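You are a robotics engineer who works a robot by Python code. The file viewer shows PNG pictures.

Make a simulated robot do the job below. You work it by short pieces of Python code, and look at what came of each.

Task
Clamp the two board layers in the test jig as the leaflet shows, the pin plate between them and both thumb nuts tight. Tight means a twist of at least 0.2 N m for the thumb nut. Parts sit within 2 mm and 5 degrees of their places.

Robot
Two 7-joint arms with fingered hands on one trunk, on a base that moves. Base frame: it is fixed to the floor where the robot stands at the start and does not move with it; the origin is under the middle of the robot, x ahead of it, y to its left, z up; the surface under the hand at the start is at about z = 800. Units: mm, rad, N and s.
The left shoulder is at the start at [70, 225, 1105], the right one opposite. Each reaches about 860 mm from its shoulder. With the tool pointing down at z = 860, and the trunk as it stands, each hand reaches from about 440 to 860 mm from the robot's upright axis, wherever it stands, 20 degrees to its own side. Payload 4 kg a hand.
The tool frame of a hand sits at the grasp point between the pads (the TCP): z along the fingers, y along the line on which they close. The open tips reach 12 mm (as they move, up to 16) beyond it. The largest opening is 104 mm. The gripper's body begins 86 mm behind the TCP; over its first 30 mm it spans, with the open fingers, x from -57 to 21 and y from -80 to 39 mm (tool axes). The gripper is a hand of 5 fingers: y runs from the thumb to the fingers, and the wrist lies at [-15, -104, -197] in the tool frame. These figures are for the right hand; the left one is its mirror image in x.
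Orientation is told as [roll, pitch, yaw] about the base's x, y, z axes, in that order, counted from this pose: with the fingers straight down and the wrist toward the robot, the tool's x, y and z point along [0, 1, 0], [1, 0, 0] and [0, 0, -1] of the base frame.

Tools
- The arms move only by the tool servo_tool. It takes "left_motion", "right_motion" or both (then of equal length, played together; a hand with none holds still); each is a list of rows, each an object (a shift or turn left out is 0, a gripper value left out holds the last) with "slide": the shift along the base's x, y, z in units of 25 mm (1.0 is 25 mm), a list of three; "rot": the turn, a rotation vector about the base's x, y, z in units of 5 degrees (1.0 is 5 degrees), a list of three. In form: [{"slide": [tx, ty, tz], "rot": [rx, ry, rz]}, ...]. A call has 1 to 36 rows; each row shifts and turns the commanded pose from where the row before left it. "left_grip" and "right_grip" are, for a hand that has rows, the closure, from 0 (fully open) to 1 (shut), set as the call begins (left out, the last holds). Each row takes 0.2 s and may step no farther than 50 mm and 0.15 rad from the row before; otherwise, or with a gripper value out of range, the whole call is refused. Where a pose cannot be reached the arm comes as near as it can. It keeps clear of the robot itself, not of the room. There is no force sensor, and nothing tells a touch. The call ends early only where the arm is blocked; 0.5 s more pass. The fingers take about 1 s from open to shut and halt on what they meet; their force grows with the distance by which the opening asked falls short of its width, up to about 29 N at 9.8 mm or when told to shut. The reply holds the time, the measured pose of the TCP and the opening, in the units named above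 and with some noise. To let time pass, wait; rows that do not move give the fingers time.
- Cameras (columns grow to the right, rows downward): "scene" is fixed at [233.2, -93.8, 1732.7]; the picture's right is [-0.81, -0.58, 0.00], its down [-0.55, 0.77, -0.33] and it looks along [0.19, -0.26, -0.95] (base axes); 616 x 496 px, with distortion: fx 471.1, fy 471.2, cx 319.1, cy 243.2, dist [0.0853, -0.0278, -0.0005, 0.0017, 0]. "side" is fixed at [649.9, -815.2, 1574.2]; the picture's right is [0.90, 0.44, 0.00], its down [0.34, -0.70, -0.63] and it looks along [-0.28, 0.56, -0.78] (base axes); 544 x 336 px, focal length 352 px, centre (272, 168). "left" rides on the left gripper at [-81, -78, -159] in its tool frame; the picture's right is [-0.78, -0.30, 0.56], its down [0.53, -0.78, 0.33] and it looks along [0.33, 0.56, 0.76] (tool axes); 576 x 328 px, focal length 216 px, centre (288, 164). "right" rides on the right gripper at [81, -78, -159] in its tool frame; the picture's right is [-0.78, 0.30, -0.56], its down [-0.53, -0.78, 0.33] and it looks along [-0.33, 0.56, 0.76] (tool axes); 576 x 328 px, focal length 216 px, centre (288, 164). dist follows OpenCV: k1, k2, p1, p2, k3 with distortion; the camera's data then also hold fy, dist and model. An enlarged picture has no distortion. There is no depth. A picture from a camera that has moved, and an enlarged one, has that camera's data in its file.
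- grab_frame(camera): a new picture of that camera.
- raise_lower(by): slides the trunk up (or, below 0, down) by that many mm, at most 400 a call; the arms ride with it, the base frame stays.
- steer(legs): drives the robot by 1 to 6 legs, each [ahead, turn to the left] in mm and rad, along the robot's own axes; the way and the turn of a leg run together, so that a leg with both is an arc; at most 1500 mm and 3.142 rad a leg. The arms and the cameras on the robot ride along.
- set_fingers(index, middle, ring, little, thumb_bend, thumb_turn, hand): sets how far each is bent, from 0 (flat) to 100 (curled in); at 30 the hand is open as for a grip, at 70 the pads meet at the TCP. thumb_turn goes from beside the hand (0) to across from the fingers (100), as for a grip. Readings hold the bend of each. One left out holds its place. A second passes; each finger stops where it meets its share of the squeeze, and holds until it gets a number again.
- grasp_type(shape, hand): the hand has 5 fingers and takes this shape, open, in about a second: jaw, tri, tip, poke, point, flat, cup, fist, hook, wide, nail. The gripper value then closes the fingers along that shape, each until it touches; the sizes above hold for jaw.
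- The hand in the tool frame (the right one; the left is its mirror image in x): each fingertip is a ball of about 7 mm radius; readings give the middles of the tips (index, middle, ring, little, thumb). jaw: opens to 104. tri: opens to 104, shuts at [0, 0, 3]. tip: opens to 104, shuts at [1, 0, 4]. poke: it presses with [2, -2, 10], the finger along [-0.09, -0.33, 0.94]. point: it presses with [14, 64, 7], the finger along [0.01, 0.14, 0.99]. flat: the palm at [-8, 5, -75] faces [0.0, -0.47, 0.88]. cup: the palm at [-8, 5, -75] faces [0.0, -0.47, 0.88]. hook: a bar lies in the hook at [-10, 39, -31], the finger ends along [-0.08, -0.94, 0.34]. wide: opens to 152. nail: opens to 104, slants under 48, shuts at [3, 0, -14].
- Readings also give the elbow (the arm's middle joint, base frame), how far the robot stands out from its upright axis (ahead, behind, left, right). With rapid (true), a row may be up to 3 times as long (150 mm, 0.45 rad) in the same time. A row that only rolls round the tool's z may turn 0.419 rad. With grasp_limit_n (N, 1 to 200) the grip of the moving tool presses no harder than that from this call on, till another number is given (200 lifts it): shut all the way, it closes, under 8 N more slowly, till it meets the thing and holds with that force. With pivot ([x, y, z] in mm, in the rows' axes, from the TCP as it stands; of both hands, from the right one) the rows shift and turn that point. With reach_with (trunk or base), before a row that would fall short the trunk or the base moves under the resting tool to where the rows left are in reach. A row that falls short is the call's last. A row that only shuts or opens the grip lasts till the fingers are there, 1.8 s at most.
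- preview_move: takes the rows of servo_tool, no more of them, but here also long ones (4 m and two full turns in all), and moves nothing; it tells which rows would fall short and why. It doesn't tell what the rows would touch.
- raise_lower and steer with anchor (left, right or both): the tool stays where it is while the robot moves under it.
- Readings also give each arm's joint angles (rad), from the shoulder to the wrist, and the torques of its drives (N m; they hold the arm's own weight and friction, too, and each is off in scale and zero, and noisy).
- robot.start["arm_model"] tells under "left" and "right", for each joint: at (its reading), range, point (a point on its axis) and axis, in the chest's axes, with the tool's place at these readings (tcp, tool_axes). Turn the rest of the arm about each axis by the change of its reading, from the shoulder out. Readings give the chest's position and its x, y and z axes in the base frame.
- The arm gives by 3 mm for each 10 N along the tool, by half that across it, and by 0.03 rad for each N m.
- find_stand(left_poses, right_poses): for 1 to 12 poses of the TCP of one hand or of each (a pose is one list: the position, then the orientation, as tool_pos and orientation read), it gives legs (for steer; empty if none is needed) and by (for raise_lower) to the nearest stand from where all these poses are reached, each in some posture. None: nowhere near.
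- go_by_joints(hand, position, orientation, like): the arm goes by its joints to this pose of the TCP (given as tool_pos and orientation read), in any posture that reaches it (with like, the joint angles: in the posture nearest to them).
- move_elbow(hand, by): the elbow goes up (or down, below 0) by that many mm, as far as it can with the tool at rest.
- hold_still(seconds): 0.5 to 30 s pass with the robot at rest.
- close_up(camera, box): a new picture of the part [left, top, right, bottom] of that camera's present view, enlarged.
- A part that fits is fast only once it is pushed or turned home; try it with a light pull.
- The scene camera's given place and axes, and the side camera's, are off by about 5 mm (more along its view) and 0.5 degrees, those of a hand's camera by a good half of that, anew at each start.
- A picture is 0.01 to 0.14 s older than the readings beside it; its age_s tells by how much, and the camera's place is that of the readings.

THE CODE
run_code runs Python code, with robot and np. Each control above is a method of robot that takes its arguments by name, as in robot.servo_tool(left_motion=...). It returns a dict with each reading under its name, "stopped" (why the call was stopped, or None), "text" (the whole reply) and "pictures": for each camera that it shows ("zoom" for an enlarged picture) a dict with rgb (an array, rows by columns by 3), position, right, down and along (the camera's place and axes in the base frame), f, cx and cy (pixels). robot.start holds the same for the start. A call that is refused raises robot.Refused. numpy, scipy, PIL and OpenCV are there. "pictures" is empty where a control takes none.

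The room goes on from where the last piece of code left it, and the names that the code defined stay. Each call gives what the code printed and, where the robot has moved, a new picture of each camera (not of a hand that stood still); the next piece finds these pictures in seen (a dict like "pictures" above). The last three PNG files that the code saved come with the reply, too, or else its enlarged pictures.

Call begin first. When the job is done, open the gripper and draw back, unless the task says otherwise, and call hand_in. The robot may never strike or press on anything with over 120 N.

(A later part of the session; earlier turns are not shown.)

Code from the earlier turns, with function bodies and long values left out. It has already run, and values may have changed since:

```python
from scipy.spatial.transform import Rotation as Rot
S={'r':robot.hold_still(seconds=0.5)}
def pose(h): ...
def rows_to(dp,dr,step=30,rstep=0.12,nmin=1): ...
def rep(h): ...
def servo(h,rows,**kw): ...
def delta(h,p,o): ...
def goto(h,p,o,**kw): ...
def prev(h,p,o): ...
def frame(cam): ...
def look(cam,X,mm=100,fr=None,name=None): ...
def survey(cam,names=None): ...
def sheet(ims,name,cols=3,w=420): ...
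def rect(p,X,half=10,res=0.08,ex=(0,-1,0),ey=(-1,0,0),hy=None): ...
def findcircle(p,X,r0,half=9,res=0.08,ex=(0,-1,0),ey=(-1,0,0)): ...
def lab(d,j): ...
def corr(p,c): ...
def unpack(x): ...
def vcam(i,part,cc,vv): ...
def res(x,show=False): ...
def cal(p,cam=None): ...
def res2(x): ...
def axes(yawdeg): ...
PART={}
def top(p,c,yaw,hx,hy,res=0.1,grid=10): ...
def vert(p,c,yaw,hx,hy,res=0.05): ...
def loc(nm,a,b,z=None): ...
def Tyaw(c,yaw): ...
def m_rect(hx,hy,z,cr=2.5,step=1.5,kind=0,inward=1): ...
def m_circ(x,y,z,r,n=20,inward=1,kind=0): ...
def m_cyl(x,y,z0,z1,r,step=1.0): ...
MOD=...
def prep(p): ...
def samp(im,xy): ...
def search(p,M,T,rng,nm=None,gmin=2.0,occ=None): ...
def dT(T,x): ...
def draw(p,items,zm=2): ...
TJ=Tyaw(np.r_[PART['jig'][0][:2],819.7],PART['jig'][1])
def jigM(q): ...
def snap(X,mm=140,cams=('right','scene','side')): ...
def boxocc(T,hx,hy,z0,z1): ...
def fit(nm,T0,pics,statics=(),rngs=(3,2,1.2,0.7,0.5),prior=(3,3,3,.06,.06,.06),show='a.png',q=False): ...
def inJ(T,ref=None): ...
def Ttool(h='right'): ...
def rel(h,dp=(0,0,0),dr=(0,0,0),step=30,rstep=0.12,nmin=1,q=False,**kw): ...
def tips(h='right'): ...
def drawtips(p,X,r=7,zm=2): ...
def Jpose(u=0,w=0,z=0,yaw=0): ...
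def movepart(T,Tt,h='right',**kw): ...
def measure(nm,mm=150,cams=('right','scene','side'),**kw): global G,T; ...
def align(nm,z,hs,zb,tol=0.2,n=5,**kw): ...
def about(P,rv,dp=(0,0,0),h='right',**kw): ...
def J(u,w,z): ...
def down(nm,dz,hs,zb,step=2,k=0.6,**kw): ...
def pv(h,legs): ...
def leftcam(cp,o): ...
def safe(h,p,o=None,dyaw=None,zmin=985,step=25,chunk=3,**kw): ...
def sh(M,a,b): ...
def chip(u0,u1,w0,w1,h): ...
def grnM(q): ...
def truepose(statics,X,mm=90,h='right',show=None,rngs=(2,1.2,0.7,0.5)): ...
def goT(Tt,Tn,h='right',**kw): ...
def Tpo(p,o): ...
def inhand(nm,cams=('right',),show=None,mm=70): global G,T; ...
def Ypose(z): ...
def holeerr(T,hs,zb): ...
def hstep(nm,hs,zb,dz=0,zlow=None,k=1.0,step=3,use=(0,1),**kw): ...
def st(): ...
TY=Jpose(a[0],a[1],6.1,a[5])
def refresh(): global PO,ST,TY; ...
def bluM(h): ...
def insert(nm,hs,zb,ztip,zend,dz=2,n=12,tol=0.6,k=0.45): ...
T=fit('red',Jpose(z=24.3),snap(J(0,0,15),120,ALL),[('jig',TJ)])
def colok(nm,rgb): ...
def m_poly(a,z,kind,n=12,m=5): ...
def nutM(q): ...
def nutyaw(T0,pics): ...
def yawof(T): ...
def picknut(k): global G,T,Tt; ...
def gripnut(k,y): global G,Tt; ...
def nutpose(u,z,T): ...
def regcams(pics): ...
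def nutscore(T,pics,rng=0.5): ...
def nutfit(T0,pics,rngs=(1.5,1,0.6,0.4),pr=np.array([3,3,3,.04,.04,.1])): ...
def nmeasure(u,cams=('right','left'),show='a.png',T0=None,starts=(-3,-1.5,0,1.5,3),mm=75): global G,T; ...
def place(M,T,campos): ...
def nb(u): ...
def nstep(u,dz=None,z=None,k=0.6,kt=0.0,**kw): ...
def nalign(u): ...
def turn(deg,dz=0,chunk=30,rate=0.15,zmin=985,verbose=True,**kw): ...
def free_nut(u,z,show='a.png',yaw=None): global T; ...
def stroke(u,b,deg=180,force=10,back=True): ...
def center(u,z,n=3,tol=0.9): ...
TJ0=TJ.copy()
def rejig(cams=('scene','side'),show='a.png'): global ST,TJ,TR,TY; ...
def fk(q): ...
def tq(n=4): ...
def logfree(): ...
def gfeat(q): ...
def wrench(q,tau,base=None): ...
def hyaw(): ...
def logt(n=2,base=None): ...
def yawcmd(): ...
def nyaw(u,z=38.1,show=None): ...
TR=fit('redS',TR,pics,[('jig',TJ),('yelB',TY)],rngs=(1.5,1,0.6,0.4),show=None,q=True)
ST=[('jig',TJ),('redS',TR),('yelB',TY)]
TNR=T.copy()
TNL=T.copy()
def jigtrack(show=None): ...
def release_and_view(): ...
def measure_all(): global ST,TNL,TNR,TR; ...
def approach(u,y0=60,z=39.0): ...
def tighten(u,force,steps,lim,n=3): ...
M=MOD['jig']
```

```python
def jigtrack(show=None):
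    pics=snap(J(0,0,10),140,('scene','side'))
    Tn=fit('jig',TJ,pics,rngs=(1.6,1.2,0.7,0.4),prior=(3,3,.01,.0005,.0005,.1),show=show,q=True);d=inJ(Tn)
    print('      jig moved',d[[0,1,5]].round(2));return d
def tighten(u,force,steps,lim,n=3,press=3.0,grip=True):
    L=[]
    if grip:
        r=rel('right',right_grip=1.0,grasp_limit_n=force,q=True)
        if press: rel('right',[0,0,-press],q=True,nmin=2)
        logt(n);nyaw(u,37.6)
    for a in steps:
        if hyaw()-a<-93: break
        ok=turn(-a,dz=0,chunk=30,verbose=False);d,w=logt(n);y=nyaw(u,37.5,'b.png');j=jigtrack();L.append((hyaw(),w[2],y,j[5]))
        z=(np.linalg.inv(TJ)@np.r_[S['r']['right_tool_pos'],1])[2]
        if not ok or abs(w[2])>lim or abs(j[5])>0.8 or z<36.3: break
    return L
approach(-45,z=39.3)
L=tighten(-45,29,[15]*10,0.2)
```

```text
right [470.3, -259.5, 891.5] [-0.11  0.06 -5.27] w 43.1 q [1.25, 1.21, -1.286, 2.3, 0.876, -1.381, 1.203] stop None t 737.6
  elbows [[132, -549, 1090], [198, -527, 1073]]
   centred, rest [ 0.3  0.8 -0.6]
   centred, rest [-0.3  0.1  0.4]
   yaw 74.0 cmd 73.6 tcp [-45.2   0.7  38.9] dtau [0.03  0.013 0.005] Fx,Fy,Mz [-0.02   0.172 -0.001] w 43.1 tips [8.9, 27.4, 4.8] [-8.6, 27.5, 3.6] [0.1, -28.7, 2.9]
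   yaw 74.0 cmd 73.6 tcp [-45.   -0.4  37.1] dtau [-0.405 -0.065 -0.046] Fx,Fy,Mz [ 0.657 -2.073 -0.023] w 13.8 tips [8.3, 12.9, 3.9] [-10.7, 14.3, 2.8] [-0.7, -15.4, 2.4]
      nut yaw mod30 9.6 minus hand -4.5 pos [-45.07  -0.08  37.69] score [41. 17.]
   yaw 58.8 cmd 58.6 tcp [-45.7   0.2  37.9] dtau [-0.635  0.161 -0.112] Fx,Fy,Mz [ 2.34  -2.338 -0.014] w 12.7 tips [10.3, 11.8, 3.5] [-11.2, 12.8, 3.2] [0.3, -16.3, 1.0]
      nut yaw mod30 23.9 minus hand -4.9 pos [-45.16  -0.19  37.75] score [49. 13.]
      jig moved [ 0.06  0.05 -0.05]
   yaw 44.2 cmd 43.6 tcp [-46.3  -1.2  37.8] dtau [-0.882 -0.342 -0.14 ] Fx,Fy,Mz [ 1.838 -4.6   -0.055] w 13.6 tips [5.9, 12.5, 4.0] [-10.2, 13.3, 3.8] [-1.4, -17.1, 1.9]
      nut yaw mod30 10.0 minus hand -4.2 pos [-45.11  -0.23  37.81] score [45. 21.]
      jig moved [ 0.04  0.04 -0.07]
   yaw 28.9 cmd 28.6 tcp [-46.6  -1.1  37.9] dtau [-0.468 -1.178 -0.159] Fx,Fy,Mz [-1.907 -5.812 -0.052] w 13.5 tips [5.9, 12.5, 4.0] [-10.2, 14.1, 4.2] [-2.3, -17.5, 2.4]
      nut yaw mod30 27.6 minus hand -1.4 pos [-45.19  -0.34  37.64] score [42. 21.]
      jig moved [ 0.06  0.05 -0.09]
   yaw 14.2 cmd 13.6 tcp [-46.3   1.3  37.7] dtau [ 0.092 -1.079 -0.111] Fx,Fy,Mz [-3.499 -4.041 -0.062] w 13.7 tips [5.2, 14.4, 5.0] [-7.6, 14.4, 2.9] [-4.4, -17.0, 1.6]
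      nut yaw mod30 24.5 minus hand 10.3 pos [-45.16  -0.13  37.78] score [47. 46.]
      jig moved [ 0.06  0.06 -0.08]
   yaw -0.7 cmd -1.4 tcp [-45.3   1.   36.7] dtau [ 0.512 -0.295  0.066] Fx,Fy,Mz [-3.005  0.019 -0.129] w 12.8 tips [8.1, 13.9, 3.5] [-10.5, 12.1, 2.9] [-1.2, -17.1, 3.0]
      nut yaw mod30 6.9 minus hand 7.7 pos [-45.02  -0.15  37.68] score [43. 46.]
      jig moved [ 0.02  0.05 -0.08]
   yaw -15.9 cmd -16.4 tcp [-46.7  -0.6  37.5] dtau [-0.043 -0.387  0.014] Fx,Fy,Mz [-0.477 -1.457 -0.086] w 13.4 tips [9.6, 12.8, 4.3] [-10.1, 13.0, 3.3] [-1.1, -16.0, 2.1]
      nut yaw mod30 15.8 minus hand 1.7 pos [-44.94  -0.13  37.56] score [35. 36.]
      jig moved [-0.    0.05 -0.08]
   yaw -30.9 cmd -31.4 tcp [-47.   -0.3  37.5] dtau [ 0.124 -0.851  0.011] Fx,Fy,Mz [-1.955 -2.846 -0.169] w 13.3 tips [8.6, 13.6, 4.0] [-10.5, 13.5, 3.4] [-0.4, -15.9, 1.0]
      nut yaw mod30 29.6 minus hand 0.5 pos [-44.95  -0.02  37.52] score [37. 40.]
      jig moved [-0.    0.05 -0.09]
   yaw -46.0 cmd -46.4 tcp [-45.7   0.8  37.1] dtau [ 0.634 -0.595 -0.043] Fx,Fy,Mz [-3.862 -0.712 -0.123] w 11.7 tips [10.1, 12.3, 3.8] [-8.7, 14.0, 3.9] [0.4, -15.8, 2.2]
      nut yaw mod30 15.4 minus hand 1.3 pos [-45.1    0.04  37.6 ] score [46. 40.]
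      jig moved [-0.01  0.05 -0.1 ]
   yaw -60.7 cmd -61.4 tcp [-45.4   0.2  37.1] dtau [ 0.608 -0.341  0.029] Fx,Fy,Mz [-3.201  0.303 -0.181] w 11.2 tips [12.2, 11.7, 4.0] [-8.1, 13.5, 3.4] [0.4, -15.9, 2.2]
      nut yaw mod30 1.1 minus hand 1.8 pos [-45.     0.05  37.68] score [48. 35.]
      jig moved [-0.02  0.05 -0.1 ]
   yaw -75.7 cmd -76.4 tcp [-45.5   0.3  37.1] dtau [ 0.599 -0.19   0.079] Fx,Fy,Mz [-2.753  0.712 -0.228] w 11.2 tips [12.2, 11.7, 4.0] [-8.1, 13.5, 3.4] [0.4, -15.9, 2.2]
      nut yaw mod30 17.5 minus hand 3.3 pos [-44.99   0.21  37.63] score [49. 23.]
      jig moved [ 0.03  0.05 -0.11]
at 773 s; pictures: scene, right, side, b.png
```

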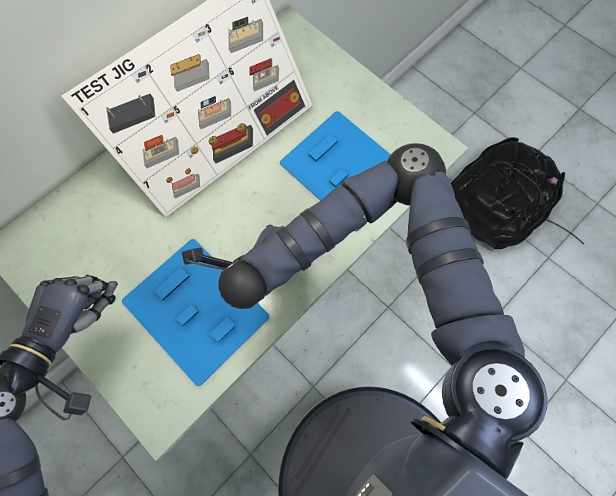

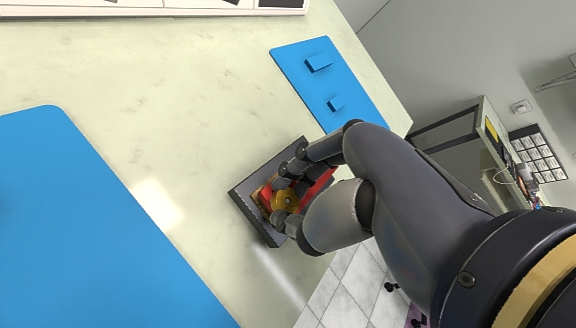

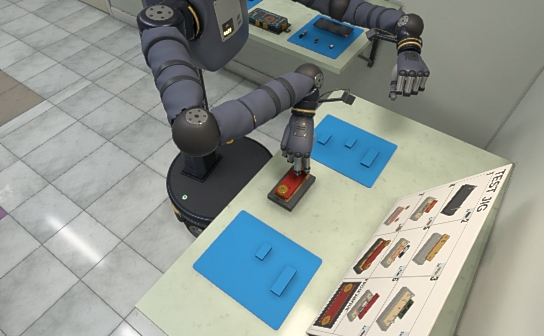

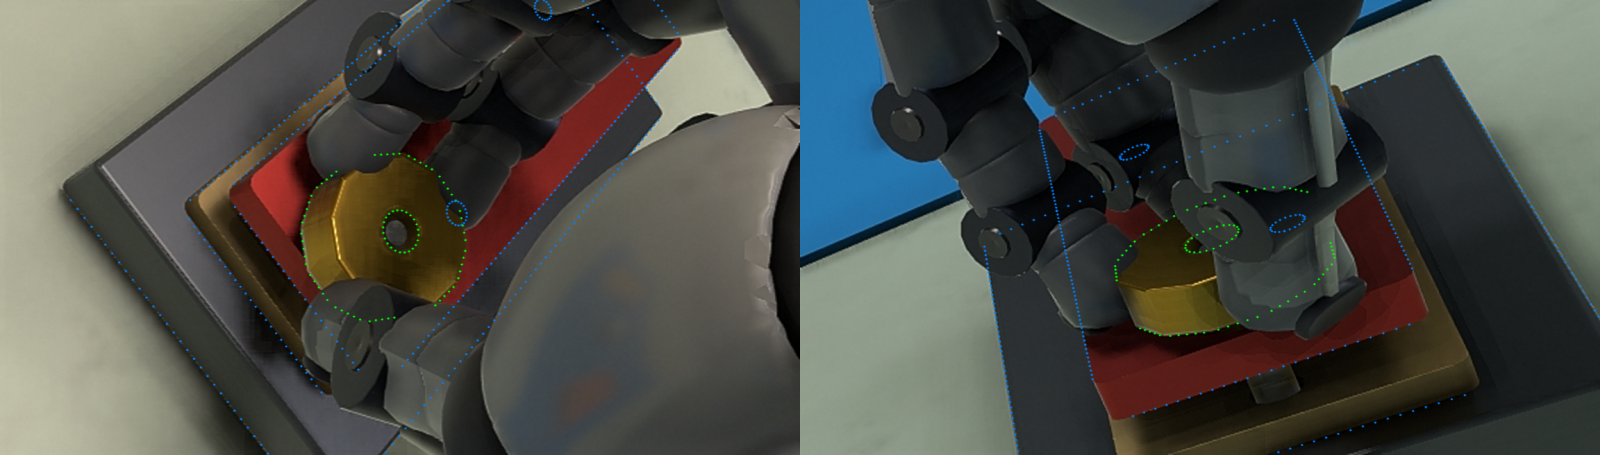

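```python
release_and_view()
```

```text
yaw -76.0 cmd -76.4 tcp [-43.9   1.   35.4] dtau [ 0.261  0.269 -0.037] Fx,Fy,Mz [-0.79   1.77   0.003] w 43.4 tips [9.4, 27.9, 4.0] [-8.8, 27.7, 3.5] [-0.5, -28.9, 3.3]
 fit scene:81/83(0.01) side:94/118(0.04)
 sd [0.029 0.04  0.01  0.027 0.028 0.041] cam shifts []
jig moved [ 0.032  0.005 -0.002 -0.002  0.001 -0.05 ] total [ 0.043 -0.756 -0.01  -0.003  0.006  0.135]
red [ 0.637  0.183 23.585 -0.334 -0.177 -0.534]
red [ 0.595  0.21  23.427 -0.048 -0.121 -0.524]
  free nut bottom [-0.018 -0.056 23.559] tilt [0.506 0.262] yaw mod30 9.0 score [59. 65.]
  free nut bottom [ 0.064 -0.076 23.44 ] tilt [-0.314  0.39 ] yaw mod30 15.8 score [55. 54.]
at 786 s; pictures: scene, right, side, b.png
```

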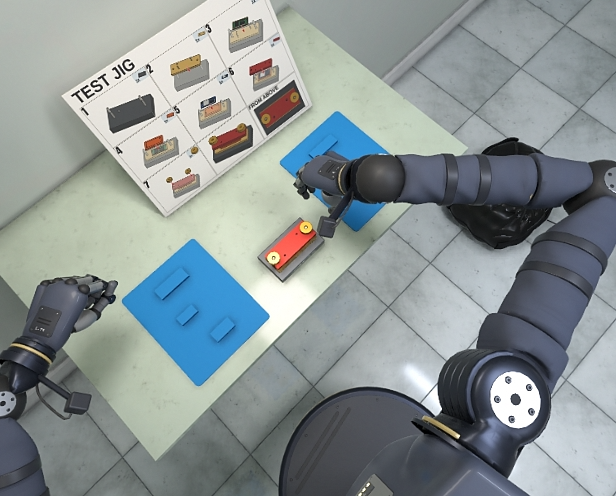

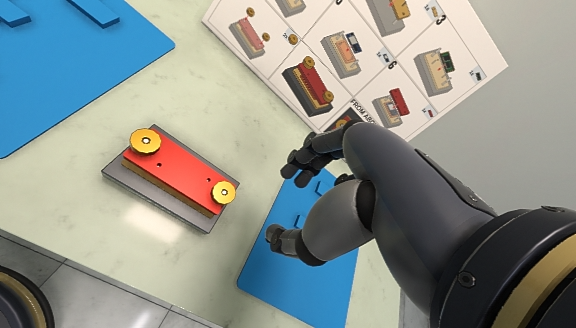

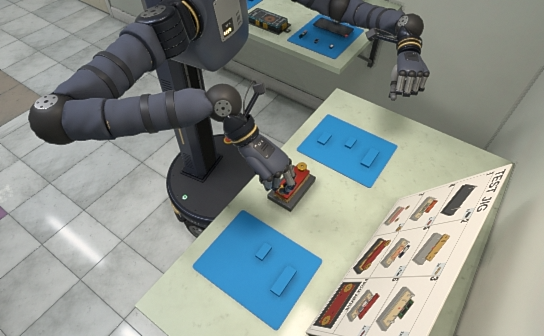

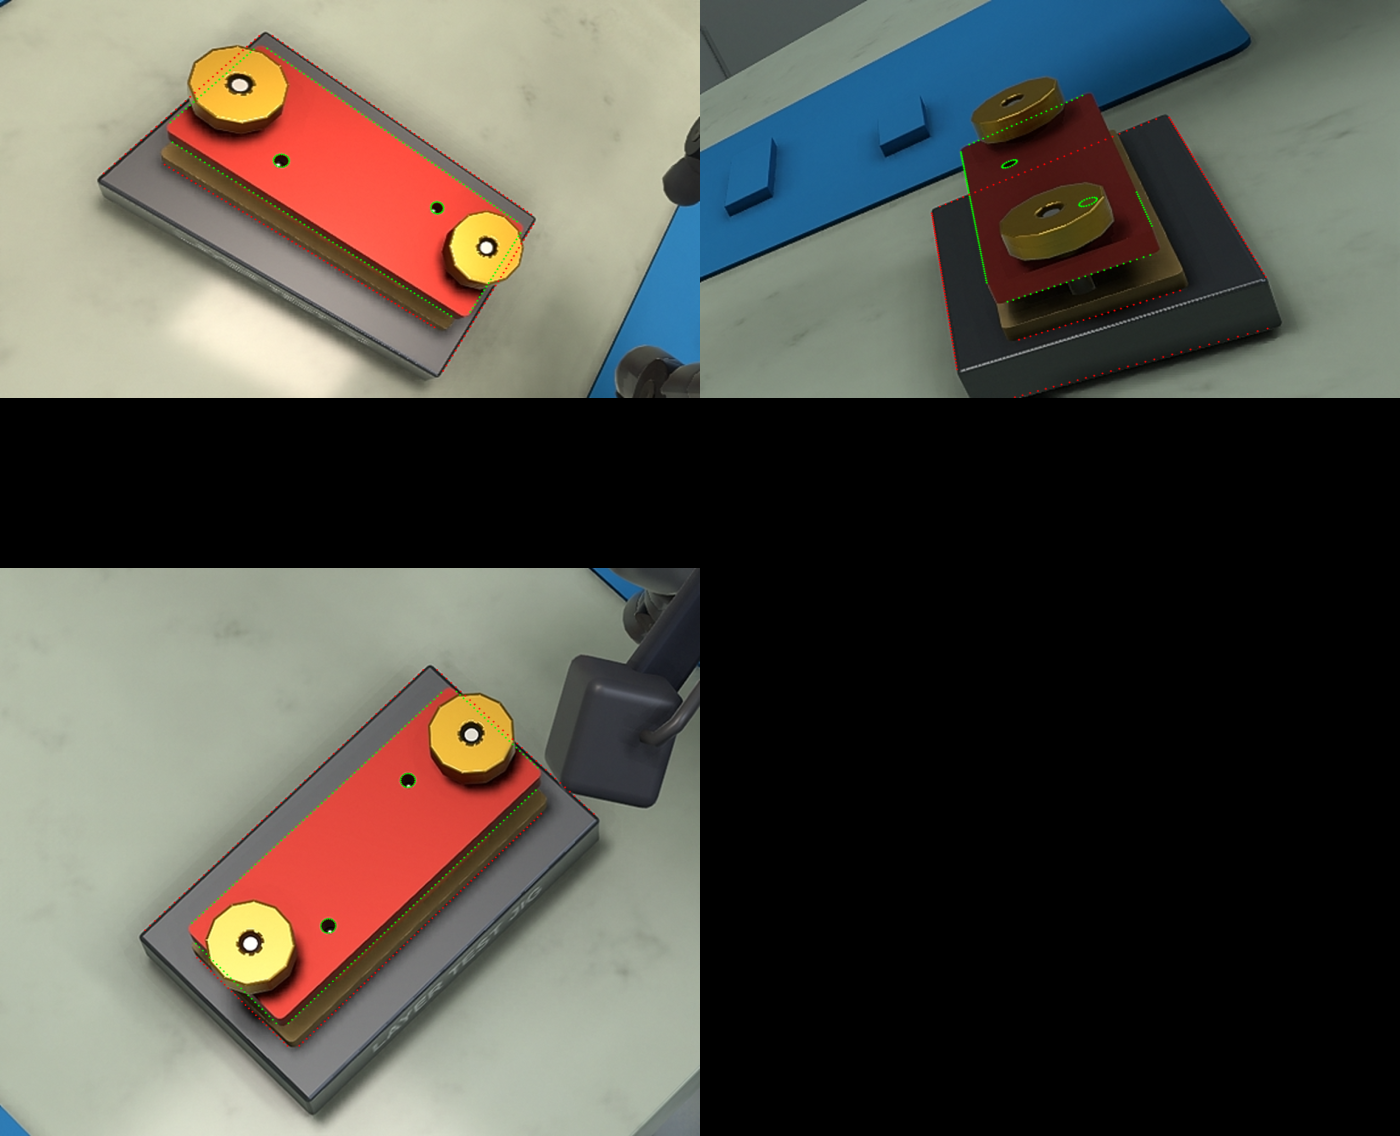

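```python
def nut_top(u,Tn,show=None,cams=('right','left','scene')):
    pics=regcams(snap(J(u*0.85,0,36),75,cams))
    C=[nutfit(dT(Tn,np.r_[0,0,0,0,0,np.radians(a)]),pics,pr=np.array([.5,.5,.5,.01,.01,.2])) for a in (-8,-4,0,4,8)]
    sc=[nutscore(t,pics).sum() for t in C];j=int(np.argmax(sc));t=C[j]
    print('   nut',u,'yaw30',[round(yawof(c)%30,1) for c in C],np.round(sc),'z',inJ(t)[2].round(2))
    if show: sheet([draw(p,[(MOD['nut'],t,(0,255,0))]) for p in pics],show,cols=3,w=530)
    return t
for k in range(3):
    nut_top(45,TNR,'a.png');nut_top(-45,TNL,'b.png')
    if k<2: S['r']=robot.hold_still(seconds=20)
```

```text
nut 45 yaw30 [8.8, 8.5, 8.8, 9.0, 8.9] [160. 152. 159. 159. 160.] z 37.56
   nut -45 yaw30 [16.1, 16.1, 16.1, 16.2, 16.2] [140. 140. 140. 140. 140.] z 37.44
   nut 45 yaw30 [8.0, 7.9, 8.2, 9.1, 8.6] [134. 132. 136. 138. 141.] z 37.56
   nut -45 yaw30 [16.1, 16.1, 16.2, 16.2, 16.2] [138. 138. 138. 138. 138.] z 37.43
   nut 45 yaw30 [8.0, 7.9, 8.7, 9.4, 8.6] [136. 134. 143. 139. 143.] z 37.56
   nut -45 yaw30 [16.1, 16.1, 16.2, 16.3, 16.2] [138. 139. 139. 139. 139.] z 37.43
at 826 s; pictures: scene, side, a.png, b.png
```

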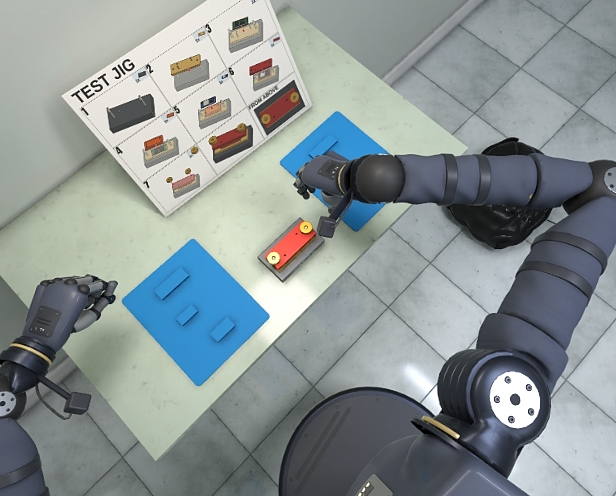

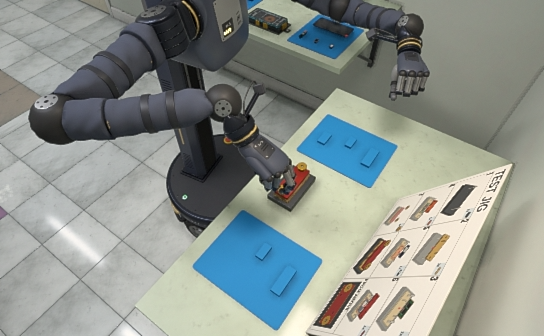

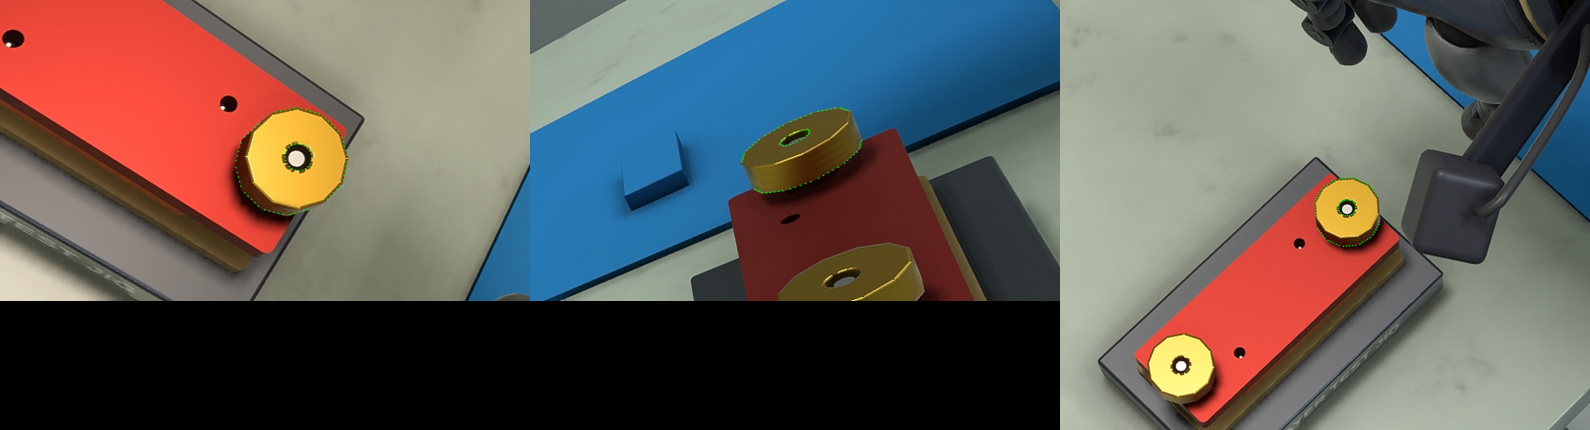

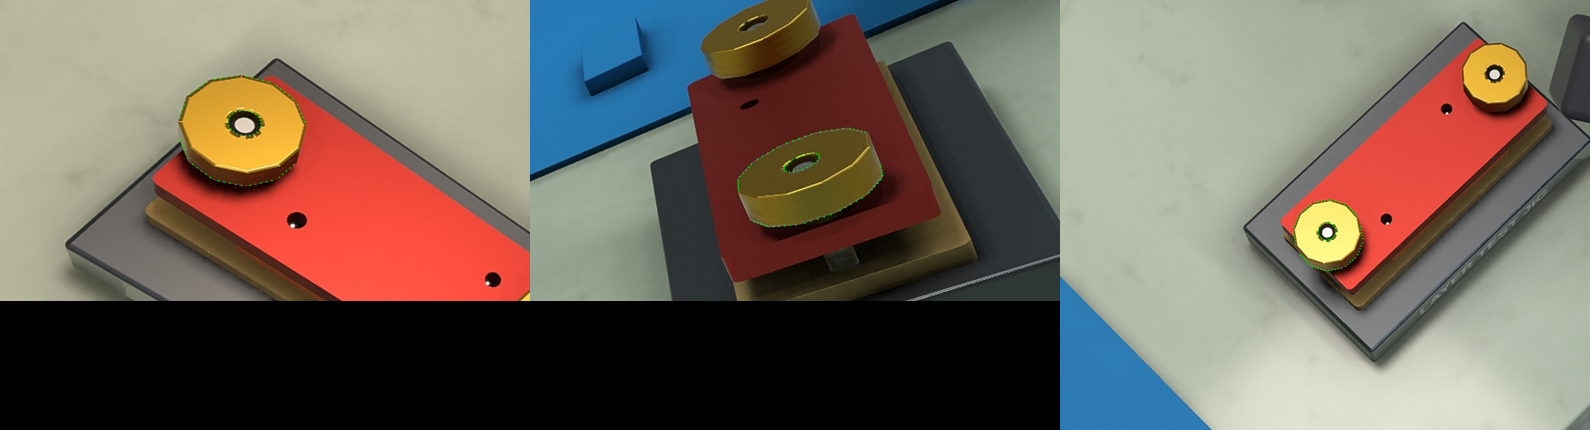

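```python
def release_and_view(up=2.5):
    if up: rel('right',[0,0,up],q=True,nmin=2)
    rel('right',right_grip=0.6,q=True,nmin=2)
    logt(3)
    rel('right',[0,0,32],q=True,step=10)
    turn(-5-hyaw(),chunk=60,verbose=False)
    rel('right',J(85,0,110)-Ttool()[:3,3],q=True,step=20)
    return measure_all()
approach(45,z=39.3)
L=tighten(45,29,[15]*10,0.30,press=2.5)
```

```text
right [456.9, -349.5, 892.1] [-0.11  0.23 -5.27] w 43.3 q [1.744, 1.499, -1.808, 2.258, 1.014, -1.114, 0.988] stop None t 826.6
  elbows [[113, -557, 1106]]
   centred, rest [ 0.5  0.2 -2.2]
   centred, rest [-0.5  0.7  0.2]
   yaw 69.0 cmd 69.0 tcp [45.3  0.9 39.2] dtau [0.021 0.019 0.02 ] Fx,Fy,Mz [ 0.02   0.105 -0.022] w 43.3 tips [9.4, 27.9, 4.0] [-8.8, 27.7, 3.5] [-0.5, -28.9, 3.3]
   yaw 68.7 cmd 69.0 tcp [46.1  1.9 38.7] dtau [ 0.088 -0.853  0.037] Fx,Fy,Mz [-3.702 -0.666  0.066] w 15.2 tips [10.2, 14.6, 3.9] [-9.3, 13.1, 3.3] [1.2, -16.1, 1.8]
      nut yaw mod30 9.5 minus hand 0.8 pos [44.76 -0.14 37.67] score [44. 16.]
   yaw 54.7 cmd 54.0 tcp [45.5 -1.7 39.4] dtau [ 0.019 -0.35   0.028] Fx,Fy,Mz [-1.599 -0.535 -0.011] w 15.6 tips [7.9, 13.2, 2.9] [-14.8, 10.4, 2.1] [-2.4, -15.5, 0.3]
      nut yaw mod30 6.2 minus hand 11.6 pos [44.75 -0.   37.62] score [46. 27.]
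      jig moved [ 0.05  0.   -0.01]
   yaw 39.2 cmd 39.0 tcp [45.8  0.3 37.9] dtau [0.061 0.016 0.117] Fx,Fy,Mz [-0.113  0.2   -0.136] w 15.1 tips [8.0, 14.8, 4.3] [-10.5, 11.3, 2.5] [2.0, -16.6, 1.8]
      nut yaw mod30 10.1 minus hand 0.9 pos [44.96  0.19 37.57] score [46. 25.]
      jig moved [ 0.03  0.   -0.  ]
   yaw 24.3 cmd 24.0 tcp [45.5  0.4 39. ] dtau [ 0.122 -0.356  0.069] Fx,Fy,Mz [-1.838 -0.467 -0.1  ] w 16.0 tips [5.4, 14.5, 2.7] [-9.3, 12.4, 3.3] [-1.3, -17.2, 2.4]
      nut yaw mod30 9.7 minus hand -14.6 pos [45.01  0.25 37.55] score [51. 41.]
      jig moved [ 0.02  0.   -0.  ]
   yaw 9.6 cmd 9.0 tcp [45.5  1.  38.5] dtau [ 0.817 -0.151  0.19 ] Fx,Fy,Mz [-3.848  2.489 -0.151] w 15.4 tips [7.4, 14.1, 2.5] [-10.7, 12.4, 2.9] [-3.1, -16.9, 1.9]
      nut yaw mod30 8.1 minus hand -1.6 pos [44.97  0.3  37.54] score [48. 45.]
      jig moved [ 0.02 -0.01 -0.01]
   yaw -5.6 cmd -6.0 tcp [46.6  1.1 38.4] dtau [0.674 0.583 0.297] Fx,Fy,Mz [-0.773  4.268 -0.205] w 15.3 tips [7.4, 14.1, 2.5] [-10.7, 12.4, 2.9] [-1.7, -17.5, 1.5]
      nut yaw mod30 18.4 minus hand -6.1 pos [44.95  0.22 37.58] score [52. 47.]
      jig moved [ 0.05 -0.01 -0.01]
   yaw -20.5 cmd -21.0 tcp [46.8  0.6 38.4] dtau [0.671 0.807 0.344] Fx,Fy,Mz [-0.32   5.173 -0.252] w 15.3 tips [7.4, 14.1, 2.5] [-10.7, 12.4, 2.9] [-1.2, -16.8, 1.7]
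      nut yaw mod30 3.8 minus hand -5.7 pos [44.95  0.26 37.58] score [54. 48.]
      jig moved [ 0.02 -0.01 -0.03]
   yaw -35.4 cmd -36.0 tcp [46.8 -0.4 39. ] dtau [0.545 1.027 0.35 ] Fx,Fy,Mz [ 0.464  5.857 -0.26 ] w 15.3 tips [7.8, 14.9, 3.9] [-10.7, 12.4, 2.9] [-1.2, -16.8, 1.7]
      nut yaw mod30 19.8 minus hand -4.8 pos [45.02  0.03 37.47] score [38. 41.]
      jig moved [-0.08 -0.02 -0.25]
   yaw -50.9 cmd -51.0 tcp [49.8 -3.8 37.4] dtau [-0.306  2.103  0.461] Fx,Fy,Mz [ 6.124  7.972 -0.178] w 14.6 tips [5.3, 16.4, 4.0] [-9.6, 2.9, -0.9] [3.2, -14.8, 0.6]
      nut yaw mod30 26.7 minus hand -12.4 pos [44.78 -0.44 37.48] score [6. 8.]
      jig moved [-0.88  0.49 -0.03]
   yaw -65.7 cmd -66.0 tcp [44.4 -2.3 39. ] dtau [0.074 0.367 0.027] Fx,Fy,Mz [ 0.472  1.72  -0.005] w 0.1 tips [8.8, 3.5, 2.5] [-10.7, -7.1, -2.3] [1.4, 9.2, -3.2]
      nut yaw mod30 30.0 minus hand 5.7 pos [45.56 -0.78 37.74] score [4. 7.]
      jig moved [-0.11  0.01 -0.71]
   yaw -80.6 cmd -81.0 tcp [44.5 -0.4 38.3] dtau [ 0.027  0.047 -0.013] Fx,Fy,Mz [-0.017  0.254  0.013] w 0.1 tips [9.1, 2.4, 2.9] [-10.7, -7.1, -2.3] [1.4, 9.2, -3.2]
      nut yaw mod30 17.0 minus hand 7.6 pos [44.4  -0.8  37.36] score [5. 5.]
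      jig moved [ 0.08  0.07 -0.78]
at 873 s; pictures: scene, right, side, b.png
```

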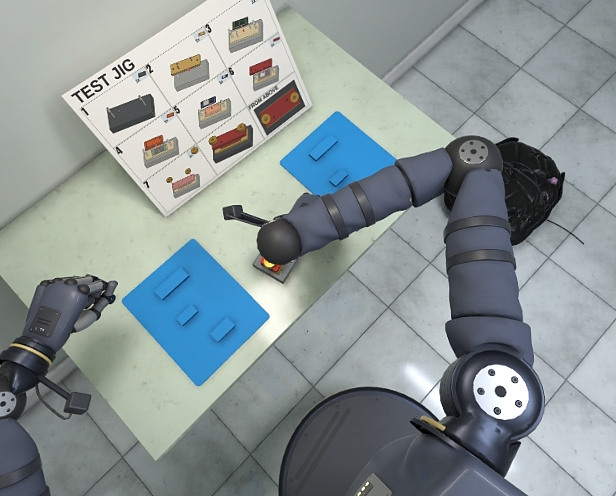

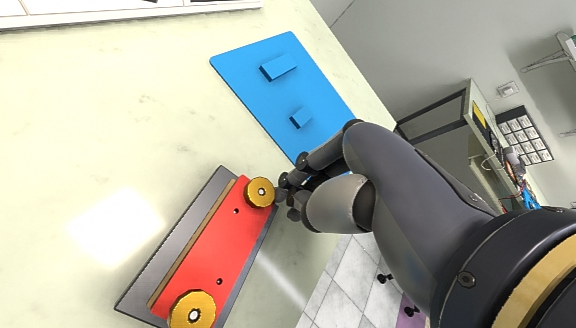

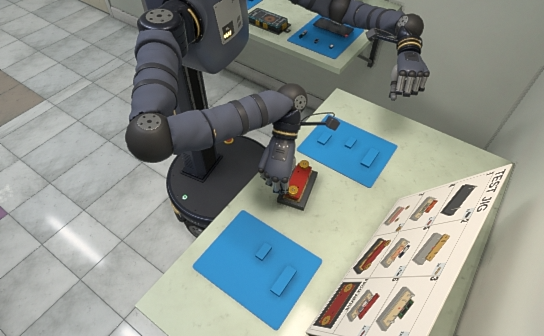

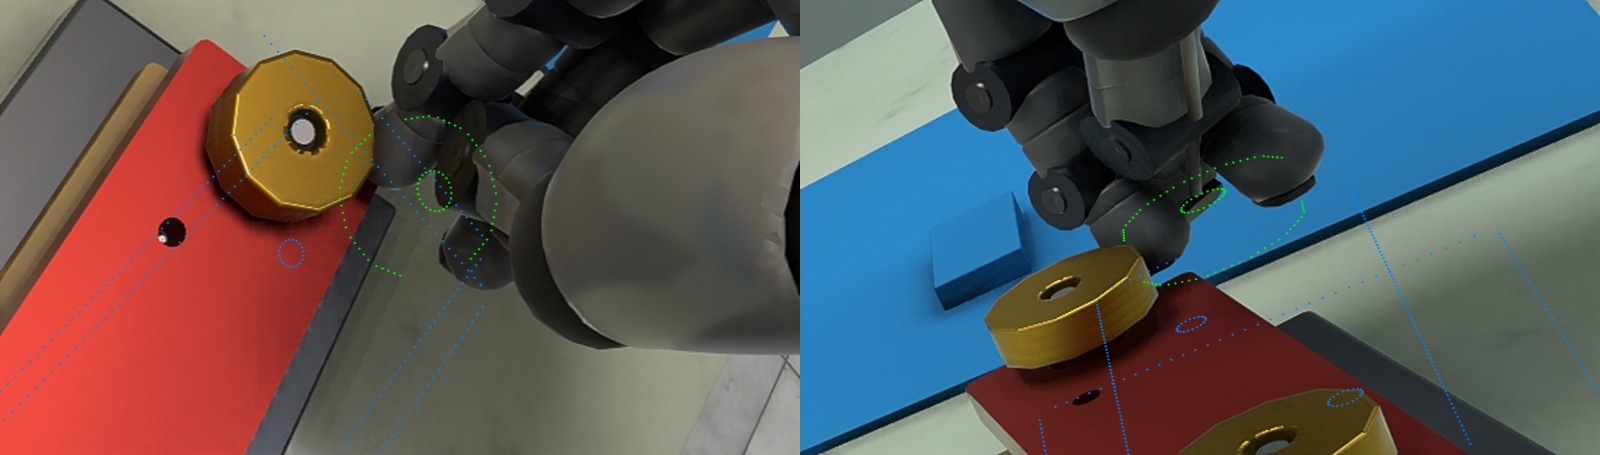

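```python
rel('right',[-4,-1,1],q=True,nmin=2)
rel('right',[0,0,35],q=True,step=10)
rel('right',right_grip=0.6,q=True,nmin=2)
turn(-5-hyaw(),chunk=60,verbose=False)
rel('right',J(95,0,120)-Ttool()[:3,3],q=True,step=20)
pics=snap(J(0,10,10),170,('scene','side','right','left'))
sheet([draw(p,[(MOD['jig'],TJ,(0,255,0))]) for p in pics],'a.png',cols=2,w=750)
print([ (p['cam'],p['rgb'].shape) for p in pics])
```

```text
[('scene', (500, 616, 3)), ('side', (336, 544, 3)), ('right', (328, 576, 3)), ('left', (328, 576, 3))]
at 884 s; pictures: scene, right, side, a.png
```

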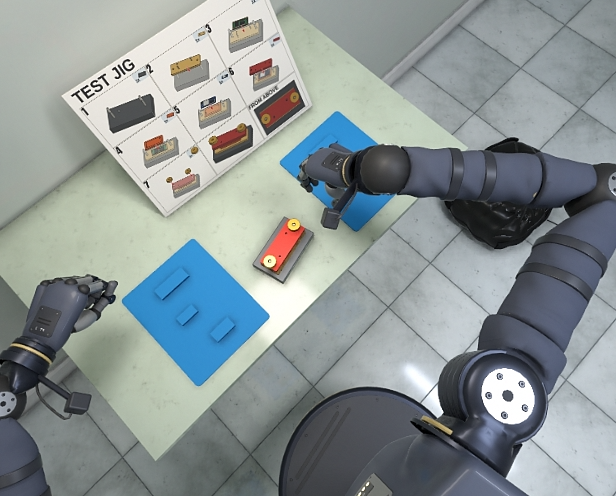

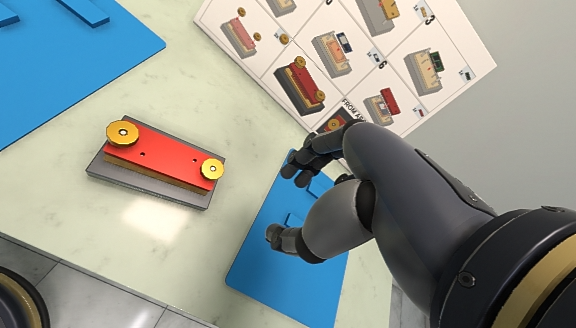

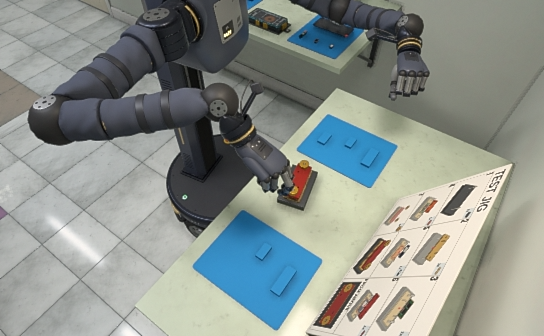

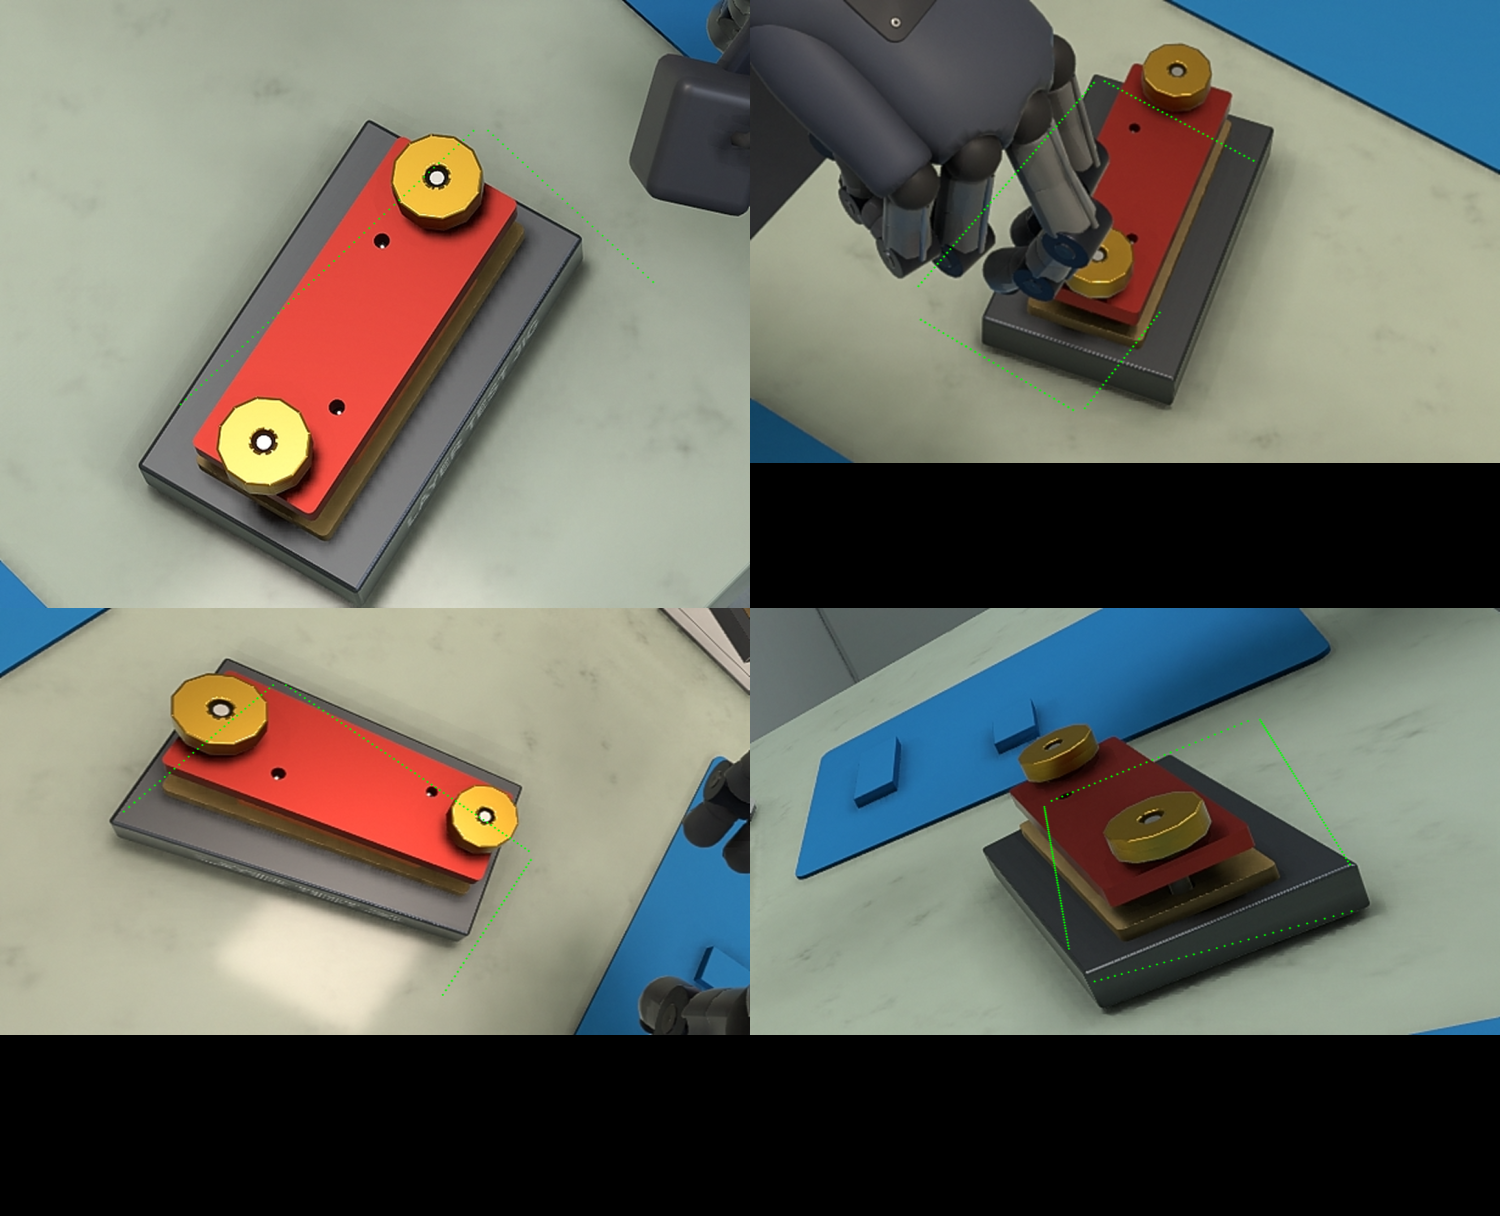

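```python
def hit(p,uv,z):
    d=np.array(p['along'])+np.array(p['right'])*(uv[0]-p['cx'])/p['f']+np.array(p['down'])*(uv[1]-p['cy'])/p['f']
    o=np.array(p['position']);return o+d*(z-o[2])/d[2]
p=pics[0];k=616/750
A_=hit(p,(263.5*k,441.5*k),819.7+36);B_=hit(p,(437*k,177*k),819.7+36)
print(A_,B_,np.linalg.norm(A_-B_))
def setjig(A_,B_):
    global TJ,TR,TY,TNL,TNR,ST
    ex=(B_-A_);ex[2]=0;ex/=np.linalg.norm(ex)
    Tn=np.eye(4);Tn[:3,0]=ex;Tn[:3,1]=np.cross([0,0,1],ex);Tn[:3,3]=[*(A_+B_)[:2]/2,TJ[2,3]]
    Dm=Tn@np.linalg.inv(TJ);TJ=Tn;TR=Dm@TR;TY=Dm@TY;TNL=Dm@TNL;TNR=Dm@TNR
    PART['jig']=(PART['jig'][0],yawof(TJ));ST=[('jig',TJ),('redS',TR),('yelB',TY)]
setjig(A_,B_)
print(inJ(TJ,TJ0))
measure_all()
```

```text
[ 472.077 -251.307  855.7  ] [ 478.891 -340.991  855.7  ] 89.94220098092941
[-11.125  10.808  -0.01    0.      0.     13.817]
 fit scene:79/83(0.02) side:48/71(0.06)
 sd [0.033 0.046 0.01  0.027 0.028 0.045] cam shifts []
jig moved [-0.309 -0.302 -0.    -0.003 -0.001  0.115] total [-11.353  10.44   -0.01   -0.003  -0.001  13.932]
red [ 0.695 -0.015 23.501 -0.567  0.097 -0.78 ]
red [ 0.583 -0.005 23.428 -0.249  0.063 -0.761]
  free nut bottom [-0.016 -0.063 23.28 ] tilt [0.563 0.102] yaw mod30 27.9 score [51. 64.]
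  free nut bottom [ 0.096 -0.012 23.569] tilt [-0.271 -0.017] yaw mod30 0.6 score [64. 55.]
at 884 s; pictures: b.png
```

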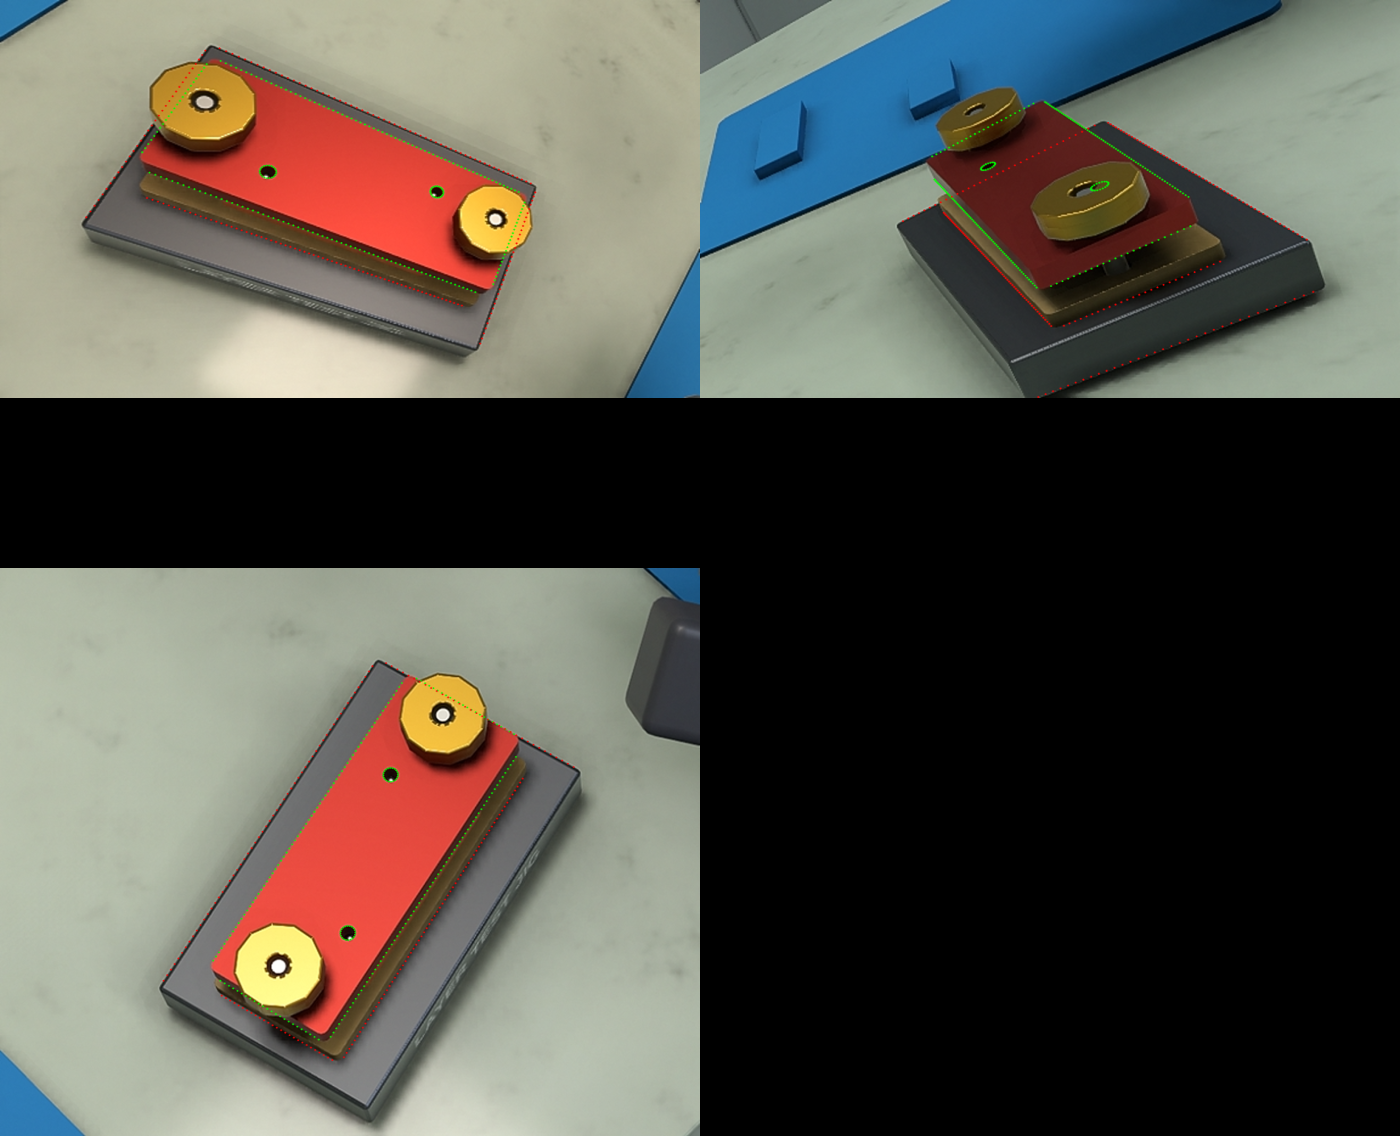

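```python
def holdT(h,z=-1.5,tilt=20,u=47,Tj=None):
    Tj=TJ if Tj is None else Tj
    s=1 if h=='right' else -1;t=np.radians(tilt)
    zt=np.array([-s*np.sin(t),0,-np.cos(t)]);yt=np.array([0,1.,0]);xt=np.cross(yt,zt)
    H=np.eye(4);H[:3,:3]=np.c_[xt,yt,zt];H[:3,3]=[s*u,0,z];return Tj@H
def toT(h,Tt,gain=1.0,step=20,rstep=0.1,**kw):
    T_=Ttool(h);dp=(Tt[:3,3]-T_[:3,3])*gain;dr=Rot.from_matrix(Tt[:3,:3]@T_[:3,:3].T).as_rotvec()*gain
    r=rel(h,dp,dr,step=step,rstep=rstep,q=True,nmin=2,**kw)
    T_=Ttool(h);e=np.linalg.inv(TJ)[:3,:3]@(T_[:3,3]-Tt[:3,3]);er=np.degrees(Rot.from_matrix(T_[:3,:3]@Tt[:3,:3].T).as_rotvec())
    print('  ',h,'err uwz',e.round(1),'rot',er.round(1),'elbow',np.round(r[h+'_elbow']),'w',r[h+'_width'],'stop',r['stopped']);return r
toT('right',holdT('right',z=75),right_grip=0.08)
toT('right',holdT('right',z=30))
pics=snap(J(40,0,10),150,('right','left','scene','side'))
sheet([p['rgb'] for p in pics],'a.png',cols=2,w=750)
```

```text
   right err uwz [-0.8  1.3 -2.6] rot [-0.   0.3  0.2] elbow [ 101. -553. 1105.] w 95.8 stop None
   right err uwz [ 0.2 -0.2  1.7] rot [-0.1 -0.2  0.3] elbow [  99. -551. 1102.] w 95.8 stop None
at 886 s; pictures: scene, right, side, a.png
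```

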